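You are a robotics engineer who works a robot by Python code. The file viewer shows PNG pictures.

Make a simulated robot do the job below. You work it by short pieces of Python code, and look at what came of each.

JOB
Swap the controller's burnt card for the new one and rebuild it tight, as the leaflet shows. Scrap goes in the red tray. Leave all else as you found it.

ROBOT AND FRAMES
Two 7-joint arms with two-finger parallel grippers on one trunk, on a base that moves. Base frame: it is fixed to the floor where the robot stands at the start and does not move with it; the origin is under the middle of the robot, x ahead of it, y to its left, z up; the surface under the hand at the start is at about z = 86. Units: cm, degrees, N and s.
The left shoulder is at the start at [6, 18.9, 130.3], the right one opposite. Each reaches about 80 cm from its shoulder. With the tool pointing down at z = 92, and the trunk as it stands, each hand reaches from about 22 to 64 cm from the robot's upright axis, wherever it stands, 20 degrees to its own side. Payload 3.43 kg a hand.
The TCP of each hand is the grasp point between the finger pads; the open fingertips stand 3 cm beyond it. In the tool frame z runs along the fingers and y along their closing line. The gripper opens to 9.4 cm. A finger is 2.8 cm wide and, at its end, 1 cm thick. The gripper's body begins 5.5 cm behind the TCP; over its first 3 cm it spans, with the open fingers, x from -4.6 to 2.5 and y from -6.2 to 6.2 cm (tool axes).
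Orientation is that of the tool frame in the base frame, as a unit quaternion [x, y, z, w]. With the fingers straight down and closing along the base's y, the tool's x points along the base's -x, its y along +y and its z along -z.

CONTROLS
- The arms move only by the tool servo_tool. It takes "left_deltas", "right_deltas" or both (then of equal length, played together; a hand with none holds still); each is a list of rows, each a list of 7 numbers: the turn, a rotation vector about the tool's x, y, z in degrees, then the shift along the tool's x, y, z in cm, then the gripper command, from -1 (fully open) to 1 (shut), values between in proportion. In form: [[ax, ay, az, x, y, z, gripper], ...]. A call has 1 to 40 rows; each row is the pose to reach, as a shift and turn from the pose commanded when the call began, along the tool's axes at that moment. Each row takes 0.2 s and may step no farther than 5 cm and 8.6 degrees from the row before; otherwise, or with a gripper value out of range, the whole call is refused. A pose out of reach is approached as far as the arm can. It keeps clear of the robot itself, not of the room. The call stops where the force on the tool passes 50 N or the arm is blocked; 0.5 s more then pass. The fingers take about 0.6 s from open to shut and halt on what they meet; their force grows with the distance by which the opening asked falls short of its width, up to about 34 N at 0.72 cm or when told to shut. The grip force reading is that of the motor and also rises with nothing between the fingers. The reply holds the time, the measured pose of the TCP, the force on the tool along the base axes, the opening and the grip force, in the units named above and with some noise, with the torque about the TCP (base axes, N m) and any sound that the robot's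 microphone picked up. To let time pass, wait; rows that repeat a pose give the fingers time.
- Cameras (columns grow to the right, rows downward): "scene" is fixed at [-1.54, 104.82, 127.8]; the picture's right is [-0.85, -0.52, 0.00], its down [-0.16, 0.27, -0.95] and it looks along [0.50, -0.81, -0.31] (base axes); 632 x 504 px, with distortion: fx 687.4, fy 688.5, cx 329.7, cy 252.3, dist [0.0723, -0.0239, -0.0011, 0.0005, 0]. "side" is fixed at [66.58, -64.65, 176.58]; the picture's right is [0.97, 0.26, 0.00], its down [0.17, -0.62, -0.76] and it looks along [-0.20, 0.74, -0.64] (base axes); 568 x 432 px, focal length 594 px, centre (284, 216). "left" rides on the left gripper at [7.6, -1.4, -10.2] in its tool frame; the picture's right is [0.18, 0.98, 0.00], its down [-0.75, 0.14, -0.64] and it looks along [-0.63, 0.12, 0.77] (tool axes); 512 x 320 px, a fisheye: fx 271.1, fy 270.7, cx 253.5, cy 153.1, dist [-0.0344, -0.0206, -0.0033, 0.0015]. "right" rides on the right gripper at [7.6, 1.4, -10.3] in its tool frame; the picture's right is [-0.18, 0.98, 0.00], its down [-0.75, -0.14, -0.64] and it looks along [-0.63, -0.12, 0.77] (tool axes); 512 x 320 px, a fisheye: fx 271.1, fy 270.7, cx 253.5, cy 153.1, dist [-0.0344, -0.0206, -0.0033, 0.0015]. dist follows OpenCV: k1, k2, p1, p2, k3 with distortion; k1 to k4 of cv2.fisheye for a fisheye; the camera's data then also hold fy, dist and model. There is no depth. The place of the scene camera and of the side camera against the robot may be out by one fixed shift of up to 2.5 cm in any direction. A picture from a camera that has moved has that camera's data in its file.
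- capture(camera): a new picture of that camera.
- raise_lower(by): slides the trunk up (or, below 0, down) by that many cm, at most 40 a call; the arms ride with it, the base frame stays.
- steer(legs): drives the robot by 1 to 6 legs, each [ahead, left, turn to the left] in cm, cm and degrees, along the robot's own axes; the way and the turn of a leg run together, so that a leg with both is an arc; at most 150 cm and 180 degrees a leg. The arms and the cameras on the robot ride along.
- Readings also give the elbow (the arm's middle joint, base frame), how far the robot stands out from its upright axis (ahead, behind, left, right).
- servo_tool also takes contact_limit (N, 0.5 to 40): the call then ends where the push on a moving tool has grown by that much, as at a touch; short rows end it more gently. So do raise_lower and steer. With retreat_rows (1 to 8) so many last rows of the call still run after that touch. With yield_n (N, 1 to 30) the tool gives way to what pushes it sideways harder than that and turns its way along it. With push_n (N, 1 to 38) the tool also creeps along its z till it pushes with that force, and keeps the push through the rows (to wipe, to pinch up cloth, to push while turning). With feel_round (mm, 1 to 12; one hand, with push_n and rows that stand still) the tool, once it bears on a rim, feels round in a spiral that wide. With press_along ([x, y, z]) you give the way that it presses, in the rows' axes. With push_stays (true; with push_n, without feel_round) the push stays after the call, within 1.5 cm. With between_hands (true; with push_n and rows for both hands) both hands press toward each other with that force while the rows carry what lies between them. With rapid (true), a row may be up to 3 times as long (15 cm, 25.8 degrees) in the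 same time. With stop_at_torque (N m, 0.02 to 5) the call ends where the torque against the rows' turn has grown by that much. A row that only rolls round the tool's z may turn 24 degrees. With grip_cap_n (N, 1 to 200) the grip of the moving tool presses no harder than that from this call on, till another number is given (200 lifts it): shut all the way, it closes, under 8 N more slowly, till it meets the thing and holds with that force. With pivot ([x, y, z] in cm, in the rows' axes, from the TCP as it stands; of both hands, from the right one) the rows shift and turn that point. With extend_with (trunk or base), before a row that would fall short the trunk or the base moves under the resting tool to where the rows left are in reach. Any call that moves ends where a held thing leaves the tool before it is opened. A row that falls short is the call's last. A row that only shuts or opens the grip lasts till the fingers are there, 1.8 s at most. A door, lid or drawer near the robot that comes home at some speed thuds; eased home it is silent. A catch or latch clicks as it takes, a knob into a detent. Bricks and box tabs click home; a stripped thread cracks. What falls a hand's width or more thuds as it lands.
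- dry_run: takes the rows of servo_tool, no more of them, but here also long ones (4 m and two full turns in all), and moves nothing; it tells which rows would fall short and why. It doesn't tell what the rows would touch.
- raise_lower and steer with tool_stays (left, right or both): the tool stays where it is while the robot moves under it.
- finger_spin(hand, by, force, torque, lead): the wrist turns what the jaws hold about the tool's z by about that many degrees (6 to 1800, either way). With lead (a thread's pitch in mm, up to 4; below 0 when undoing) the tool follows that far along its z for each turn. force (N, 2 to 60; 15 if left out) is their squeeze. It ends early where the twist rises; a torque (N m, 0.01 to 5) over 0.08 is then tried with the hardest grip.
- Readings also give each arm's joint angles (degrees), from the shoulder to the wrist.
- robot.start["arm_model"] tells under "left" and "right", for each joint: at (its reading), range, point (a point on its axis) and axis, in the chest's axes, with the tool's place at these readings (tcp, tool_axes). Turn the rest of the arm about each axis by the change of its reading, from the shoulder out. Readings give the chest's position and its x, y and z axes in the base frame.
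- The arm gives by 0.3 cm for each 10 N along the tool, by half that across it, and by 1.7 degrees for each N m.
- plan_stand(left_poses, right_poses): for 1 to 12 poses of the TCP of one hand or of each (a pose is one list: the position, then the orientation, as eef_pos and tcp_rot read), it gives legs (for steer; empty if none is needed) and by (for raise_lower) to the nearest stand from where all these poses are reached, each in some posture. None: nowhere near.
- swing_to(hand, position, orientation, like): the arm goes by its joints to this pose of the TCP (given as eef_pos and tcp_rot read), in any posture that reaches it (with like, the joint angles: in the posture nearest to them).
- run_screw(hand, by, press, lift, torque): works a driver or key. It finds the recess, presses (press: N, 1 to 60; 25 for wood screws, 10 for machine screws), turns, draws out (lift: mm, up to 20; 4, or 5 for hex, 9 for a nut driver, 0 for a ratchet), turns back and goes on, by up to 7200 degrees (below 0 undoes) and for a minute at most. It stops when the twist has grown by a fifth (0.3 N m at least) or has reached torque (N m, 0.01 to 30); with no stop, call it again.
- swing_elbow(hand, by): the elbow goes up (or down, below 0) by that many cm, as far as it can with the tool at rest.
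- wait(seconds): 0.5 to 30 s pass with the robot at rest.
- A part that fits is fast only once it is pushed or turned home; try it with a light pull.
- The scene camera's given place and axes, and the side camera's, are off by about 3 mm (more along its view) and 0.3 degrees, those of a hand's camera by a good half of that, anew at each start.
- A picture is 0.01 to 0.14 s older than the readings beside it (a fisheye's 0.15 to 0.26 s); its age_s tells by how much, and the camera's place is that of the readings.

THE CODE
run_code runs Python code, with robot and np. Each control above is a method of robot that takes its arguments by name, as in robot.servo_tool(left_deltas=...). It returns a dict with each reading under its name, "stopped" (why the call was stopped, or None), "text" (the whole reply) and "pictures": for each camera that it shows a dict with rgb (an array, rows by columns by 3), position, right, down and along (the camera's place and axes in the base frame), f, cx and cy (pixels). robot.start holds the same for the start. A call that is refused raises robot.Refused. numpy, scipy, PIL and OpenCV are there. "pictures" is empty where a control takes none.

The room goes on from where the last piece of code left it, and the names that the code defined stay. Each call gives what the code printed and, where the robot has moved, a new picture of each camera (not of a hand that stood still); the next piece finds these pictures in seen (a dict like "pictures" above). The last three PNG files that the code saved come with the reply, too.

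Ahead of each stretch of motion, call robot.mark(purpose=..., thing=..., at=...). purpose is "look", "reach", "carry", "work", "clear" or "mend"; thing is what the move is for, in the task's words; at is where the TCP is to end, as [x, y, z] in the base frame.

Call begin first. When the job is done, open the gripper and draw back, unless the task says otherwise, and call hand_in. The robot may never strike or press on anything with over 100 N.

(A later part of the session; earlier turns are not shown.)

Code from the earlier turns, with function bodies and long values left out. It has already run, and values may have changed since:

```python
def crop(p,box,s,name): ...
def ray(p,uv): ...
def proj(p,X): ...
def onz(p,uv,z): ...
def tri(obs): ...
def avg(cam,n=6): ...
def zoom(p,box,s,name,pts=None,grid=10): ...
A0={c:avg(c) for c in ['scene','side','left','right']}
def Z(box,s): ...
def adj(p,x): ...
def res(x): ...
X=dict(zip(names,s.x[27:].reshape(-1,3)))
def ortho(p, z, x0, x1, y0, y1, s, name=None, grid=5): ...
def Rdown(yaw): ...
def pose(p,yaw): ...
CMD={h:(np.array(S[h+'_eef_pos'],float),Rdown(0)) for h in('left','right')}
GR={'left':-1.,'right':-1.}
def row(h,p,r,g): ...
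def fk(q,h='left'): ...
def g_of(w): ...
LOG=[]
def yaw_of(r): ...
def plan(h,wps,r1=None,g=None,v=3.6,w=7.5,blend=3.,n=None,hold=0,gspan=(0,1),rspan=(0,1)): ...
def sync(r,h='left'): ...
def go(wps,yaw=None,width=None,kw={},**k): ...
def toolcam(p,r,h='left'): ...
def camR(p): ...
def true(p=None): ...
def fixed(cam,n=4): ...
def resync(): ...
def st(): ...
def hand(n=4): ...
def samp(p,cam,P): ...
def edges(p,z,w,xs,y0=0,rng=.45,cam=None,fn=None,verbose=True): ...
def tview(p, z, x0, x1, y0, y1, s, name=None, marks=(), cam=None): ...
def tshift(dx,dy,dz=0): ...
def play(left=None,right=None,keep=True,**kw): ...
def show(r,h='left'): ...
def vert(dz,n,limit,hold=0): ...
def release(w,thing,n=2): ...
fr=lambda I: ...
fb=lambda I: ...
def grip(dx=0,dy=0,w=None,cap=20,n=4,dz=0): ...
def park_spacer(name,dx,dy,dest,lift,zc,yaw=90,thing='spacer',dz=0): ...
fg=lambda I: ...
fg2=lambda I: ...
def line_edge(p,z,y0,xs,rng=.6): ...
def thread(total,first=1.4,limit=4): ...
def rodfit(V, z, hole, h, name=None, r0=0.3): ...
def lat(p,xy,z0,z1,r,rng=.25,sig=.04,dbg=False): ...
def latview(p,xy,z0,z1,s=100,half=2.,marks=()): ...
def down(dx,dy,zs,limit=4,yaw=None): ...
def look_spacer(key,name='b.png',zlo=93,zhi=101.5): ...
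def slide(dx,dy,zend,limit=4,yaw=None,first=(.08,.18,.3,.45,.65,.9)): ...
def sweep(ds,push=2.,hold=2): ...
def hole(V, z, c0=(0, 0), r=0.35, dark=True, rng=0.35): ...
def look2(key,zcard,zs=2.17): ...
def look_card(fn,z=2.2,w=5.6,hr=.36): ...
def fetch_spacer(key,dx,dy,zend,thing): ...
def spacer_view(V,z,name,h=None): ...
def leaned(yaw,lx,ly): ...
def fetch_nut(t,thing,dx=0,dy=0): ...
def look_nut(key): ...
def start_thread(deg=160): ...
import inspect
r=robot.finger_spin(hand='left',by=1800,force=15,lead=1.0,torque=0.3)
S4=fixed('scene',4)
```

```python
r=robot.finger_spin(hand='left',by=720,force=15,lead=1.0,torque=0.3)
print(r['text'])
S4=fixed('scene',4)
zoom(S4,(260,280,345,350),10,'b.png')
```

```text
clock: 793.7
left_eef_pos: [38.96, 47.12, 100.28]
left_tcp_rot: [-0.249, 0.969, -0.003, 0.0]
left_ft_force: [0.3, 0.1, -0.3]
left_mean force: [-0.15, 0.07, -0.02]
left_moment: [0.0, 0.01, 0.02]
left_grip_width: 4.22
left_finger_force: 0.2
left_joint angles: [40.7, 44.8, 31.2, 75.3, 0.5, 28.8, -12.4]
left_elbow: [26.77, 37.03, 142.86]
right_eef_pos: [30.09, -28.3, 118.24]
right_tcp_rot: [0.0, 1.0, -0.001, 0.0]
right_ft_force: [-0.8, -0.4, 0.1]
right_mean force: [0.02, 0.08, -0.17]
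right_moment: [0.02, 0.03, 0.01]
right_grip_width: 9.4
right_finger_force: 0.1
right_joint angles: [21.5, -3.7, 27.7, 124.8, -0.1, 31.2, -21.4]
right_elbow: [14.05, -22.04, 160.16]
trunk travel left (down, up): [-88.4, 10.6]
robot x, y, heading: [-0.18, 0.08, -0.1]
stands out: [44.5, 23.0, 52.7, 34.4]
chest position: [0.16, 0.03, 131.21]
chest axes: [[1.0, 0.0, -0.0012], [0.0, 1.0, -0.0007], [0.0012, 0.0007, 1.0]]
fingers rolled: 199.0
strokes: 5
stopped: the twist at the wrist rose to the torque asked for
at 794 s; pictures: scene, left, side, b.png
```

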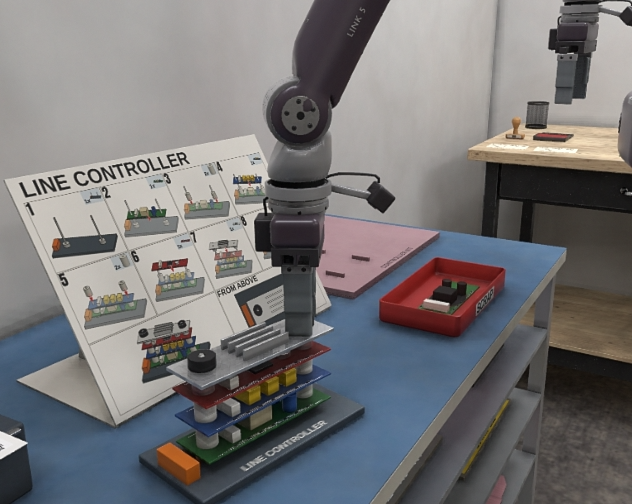

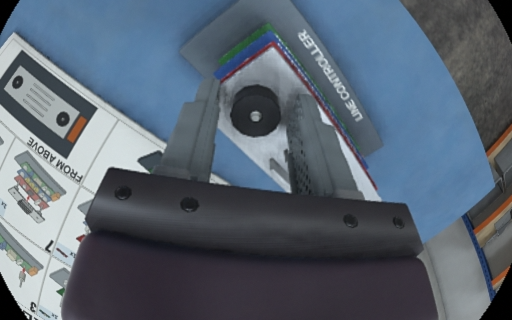

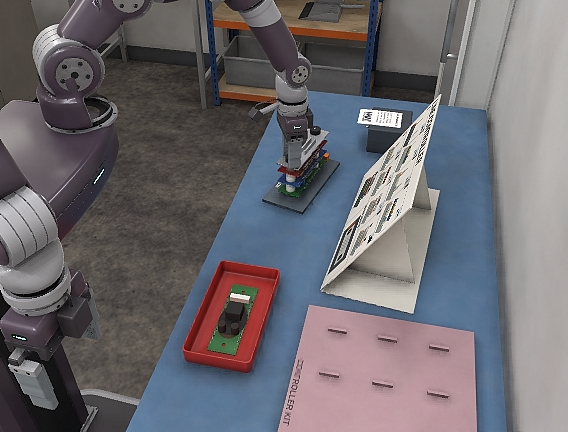

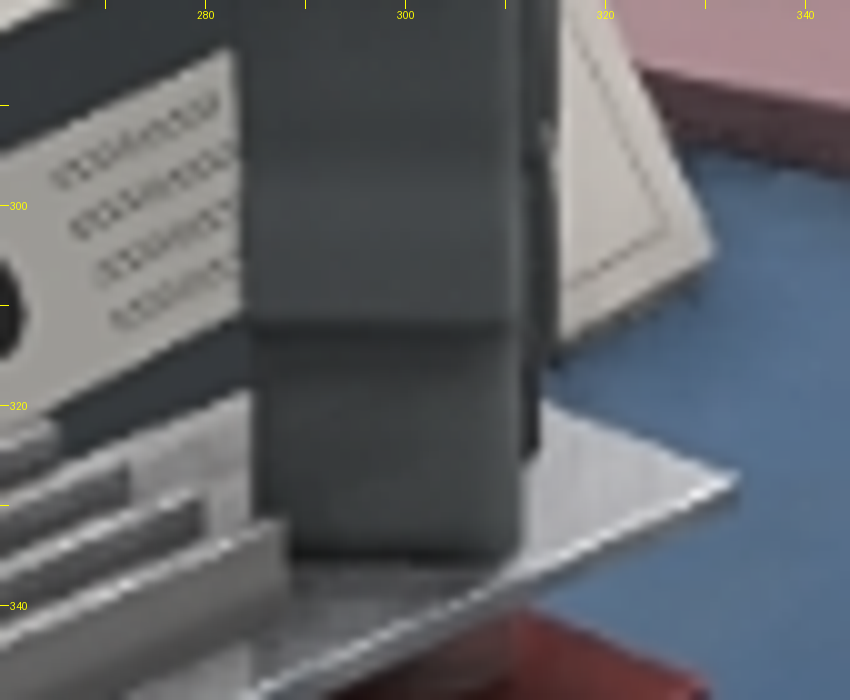

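```python
print(CMD['left'][0] if isinstance(CMD,dict) else CMD, GR)
st()
```

```text
[ 38.96  47.26 100.73] {'left': np.float64(1.0), 'right': np.float64(-1.0)}
   true [ 38.96  47.2  100.2 ] yaw 28.72 lean [ 0.04 -0.3 ]
at 794 s; pictures: none, as the robot has not moved
```

```python
p,q=resync(); GR['left']=g_of(4.22)
pl=plan('left',[[p[0],p[1],106.0],[28,46,113]],None,g_of(9.4),gspan=(0.4,1.0))
for x in pl: print(np.round(x[0],2), round(yaw_of(x[1]),1), round(float(x[2]),2))
```

```text
[ 38.96  47.2  100.99] 28.7 0.1
[ 38.96  47.2  103.07] 28.7 0.1
[ 38.21  47.12 105.87] 28.7 0.1
[ 35.71  46.85 108.07] 28.7 -0.08
[ 32.88  46.54 109.88] 28.7 -0.42
[ 30.41  46.26 111.46] 28.7 -0.71
[ 28.66  46.07 112.58] 28.7 -0.92
[ 28.  46. 113.] 28.7 -1.0
at 794 s; pictures: none, as the robot has not moved
```

```python
robot.mark(purpose='clear', thing='second thumb nut', at=[28,46,113])
r=play(left=pl)
S4=fixed('scene',6)
zoom(S4,(130,290,380,504),4,'b.png')
zoom(S4,(260,280,345,350),10,'c.png')
D4=fixed('side',6)
zoom(D4,(170,100,350,390),3,'d.png')
```

```text
t795.8 cmd [ 28.  46. 113.] pos [ 27.91  45.8  113.05] yaw 29.1 F [-0.5, 0.3, 0.0] M [0.0, 0.0, 0.0] w 9.41 ff 0.1 | stop:
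at 796 s; pictures: scene, left, side, b.png, c.png, d.png
```

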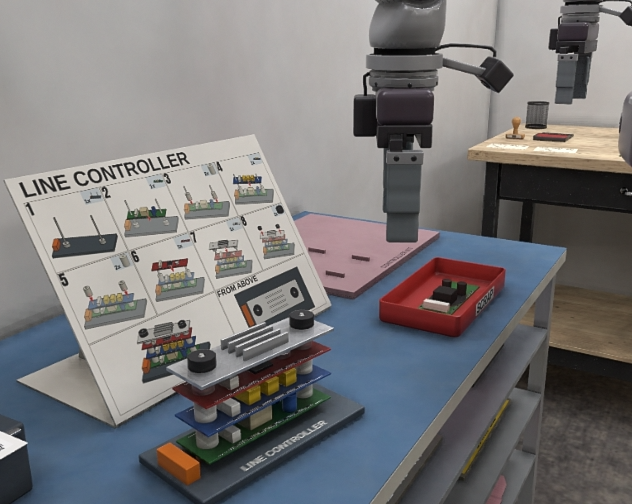

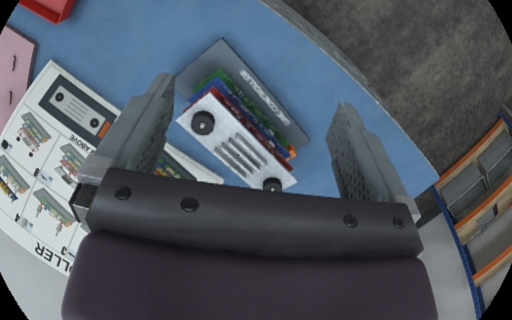

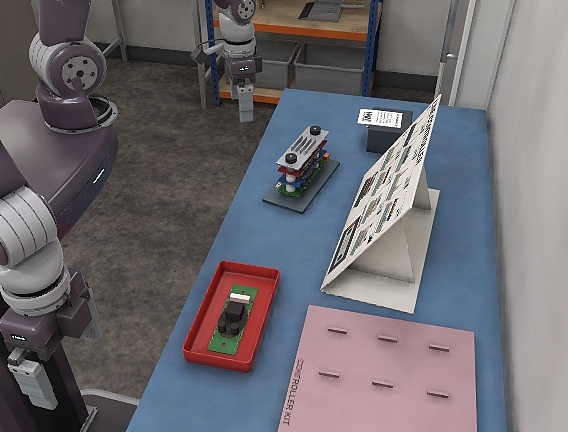

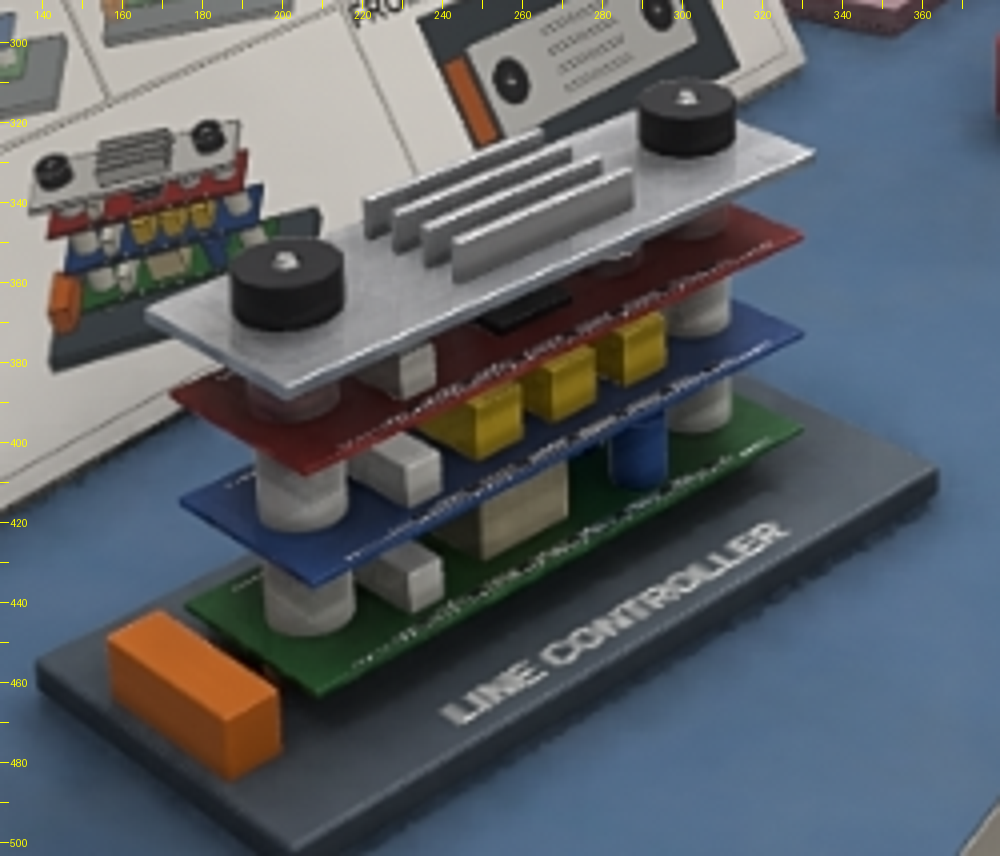

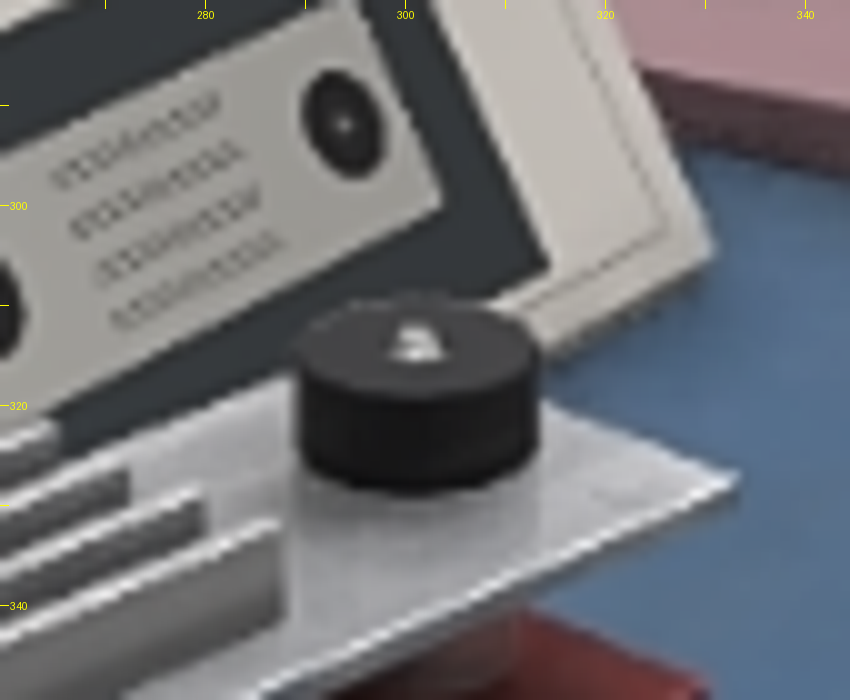

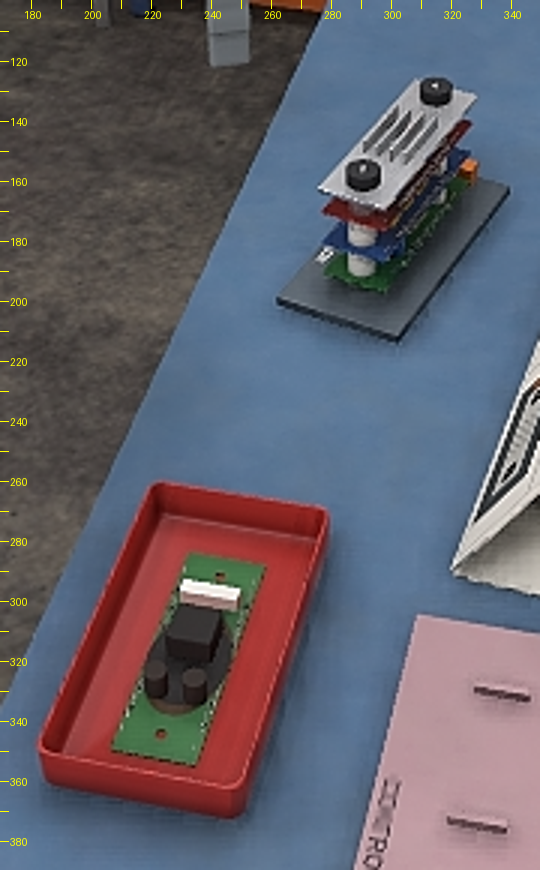

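```python
from PIL import Image
a=np.hstack([np.asarray(A0['scene']['rgb']).astype(np.uint8),np.asarray(S4['rgb']).astype(np.uint8)])
Image.fromarray(a).save('cmp1.png')
b=np.hstack([np.asarray(A0['side']['rgb']).astype(np.uint8),np.asarray(D4['rgb']).astype(np.uint8)])
Image.fromarray(b).save('cmp2.png')
```

```text
at 796 s; pictures: cmp1.png, cmp2.png
```

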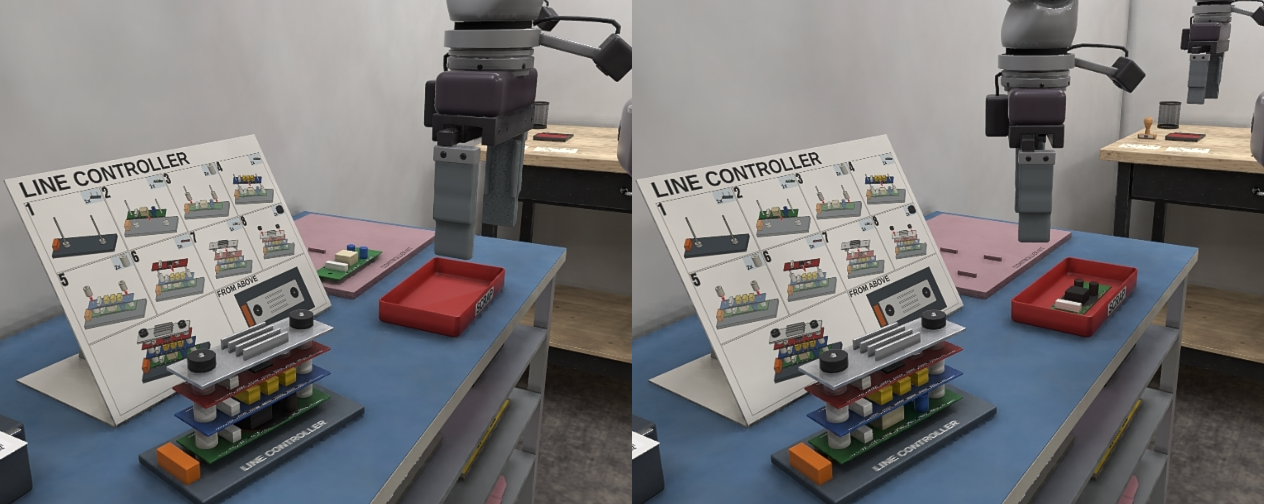

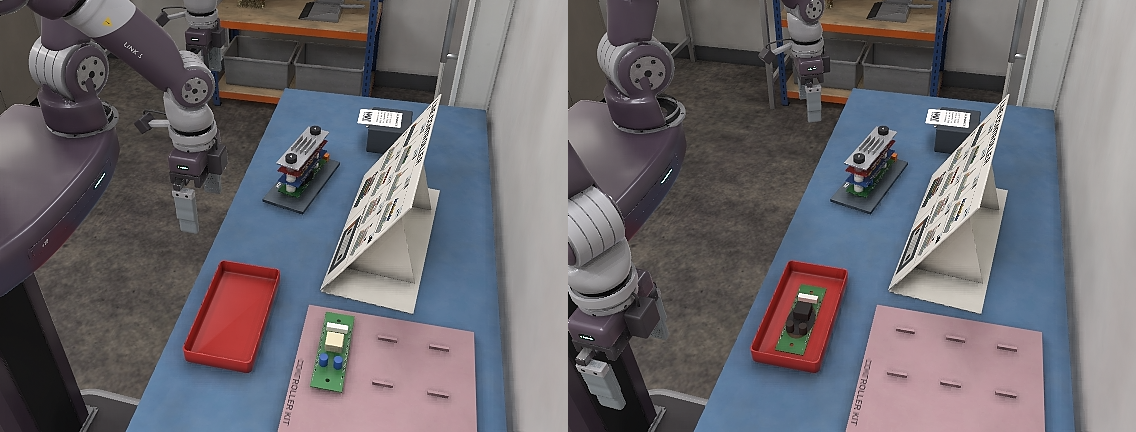

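Request:
hand_in()

```text
Handed in.
```

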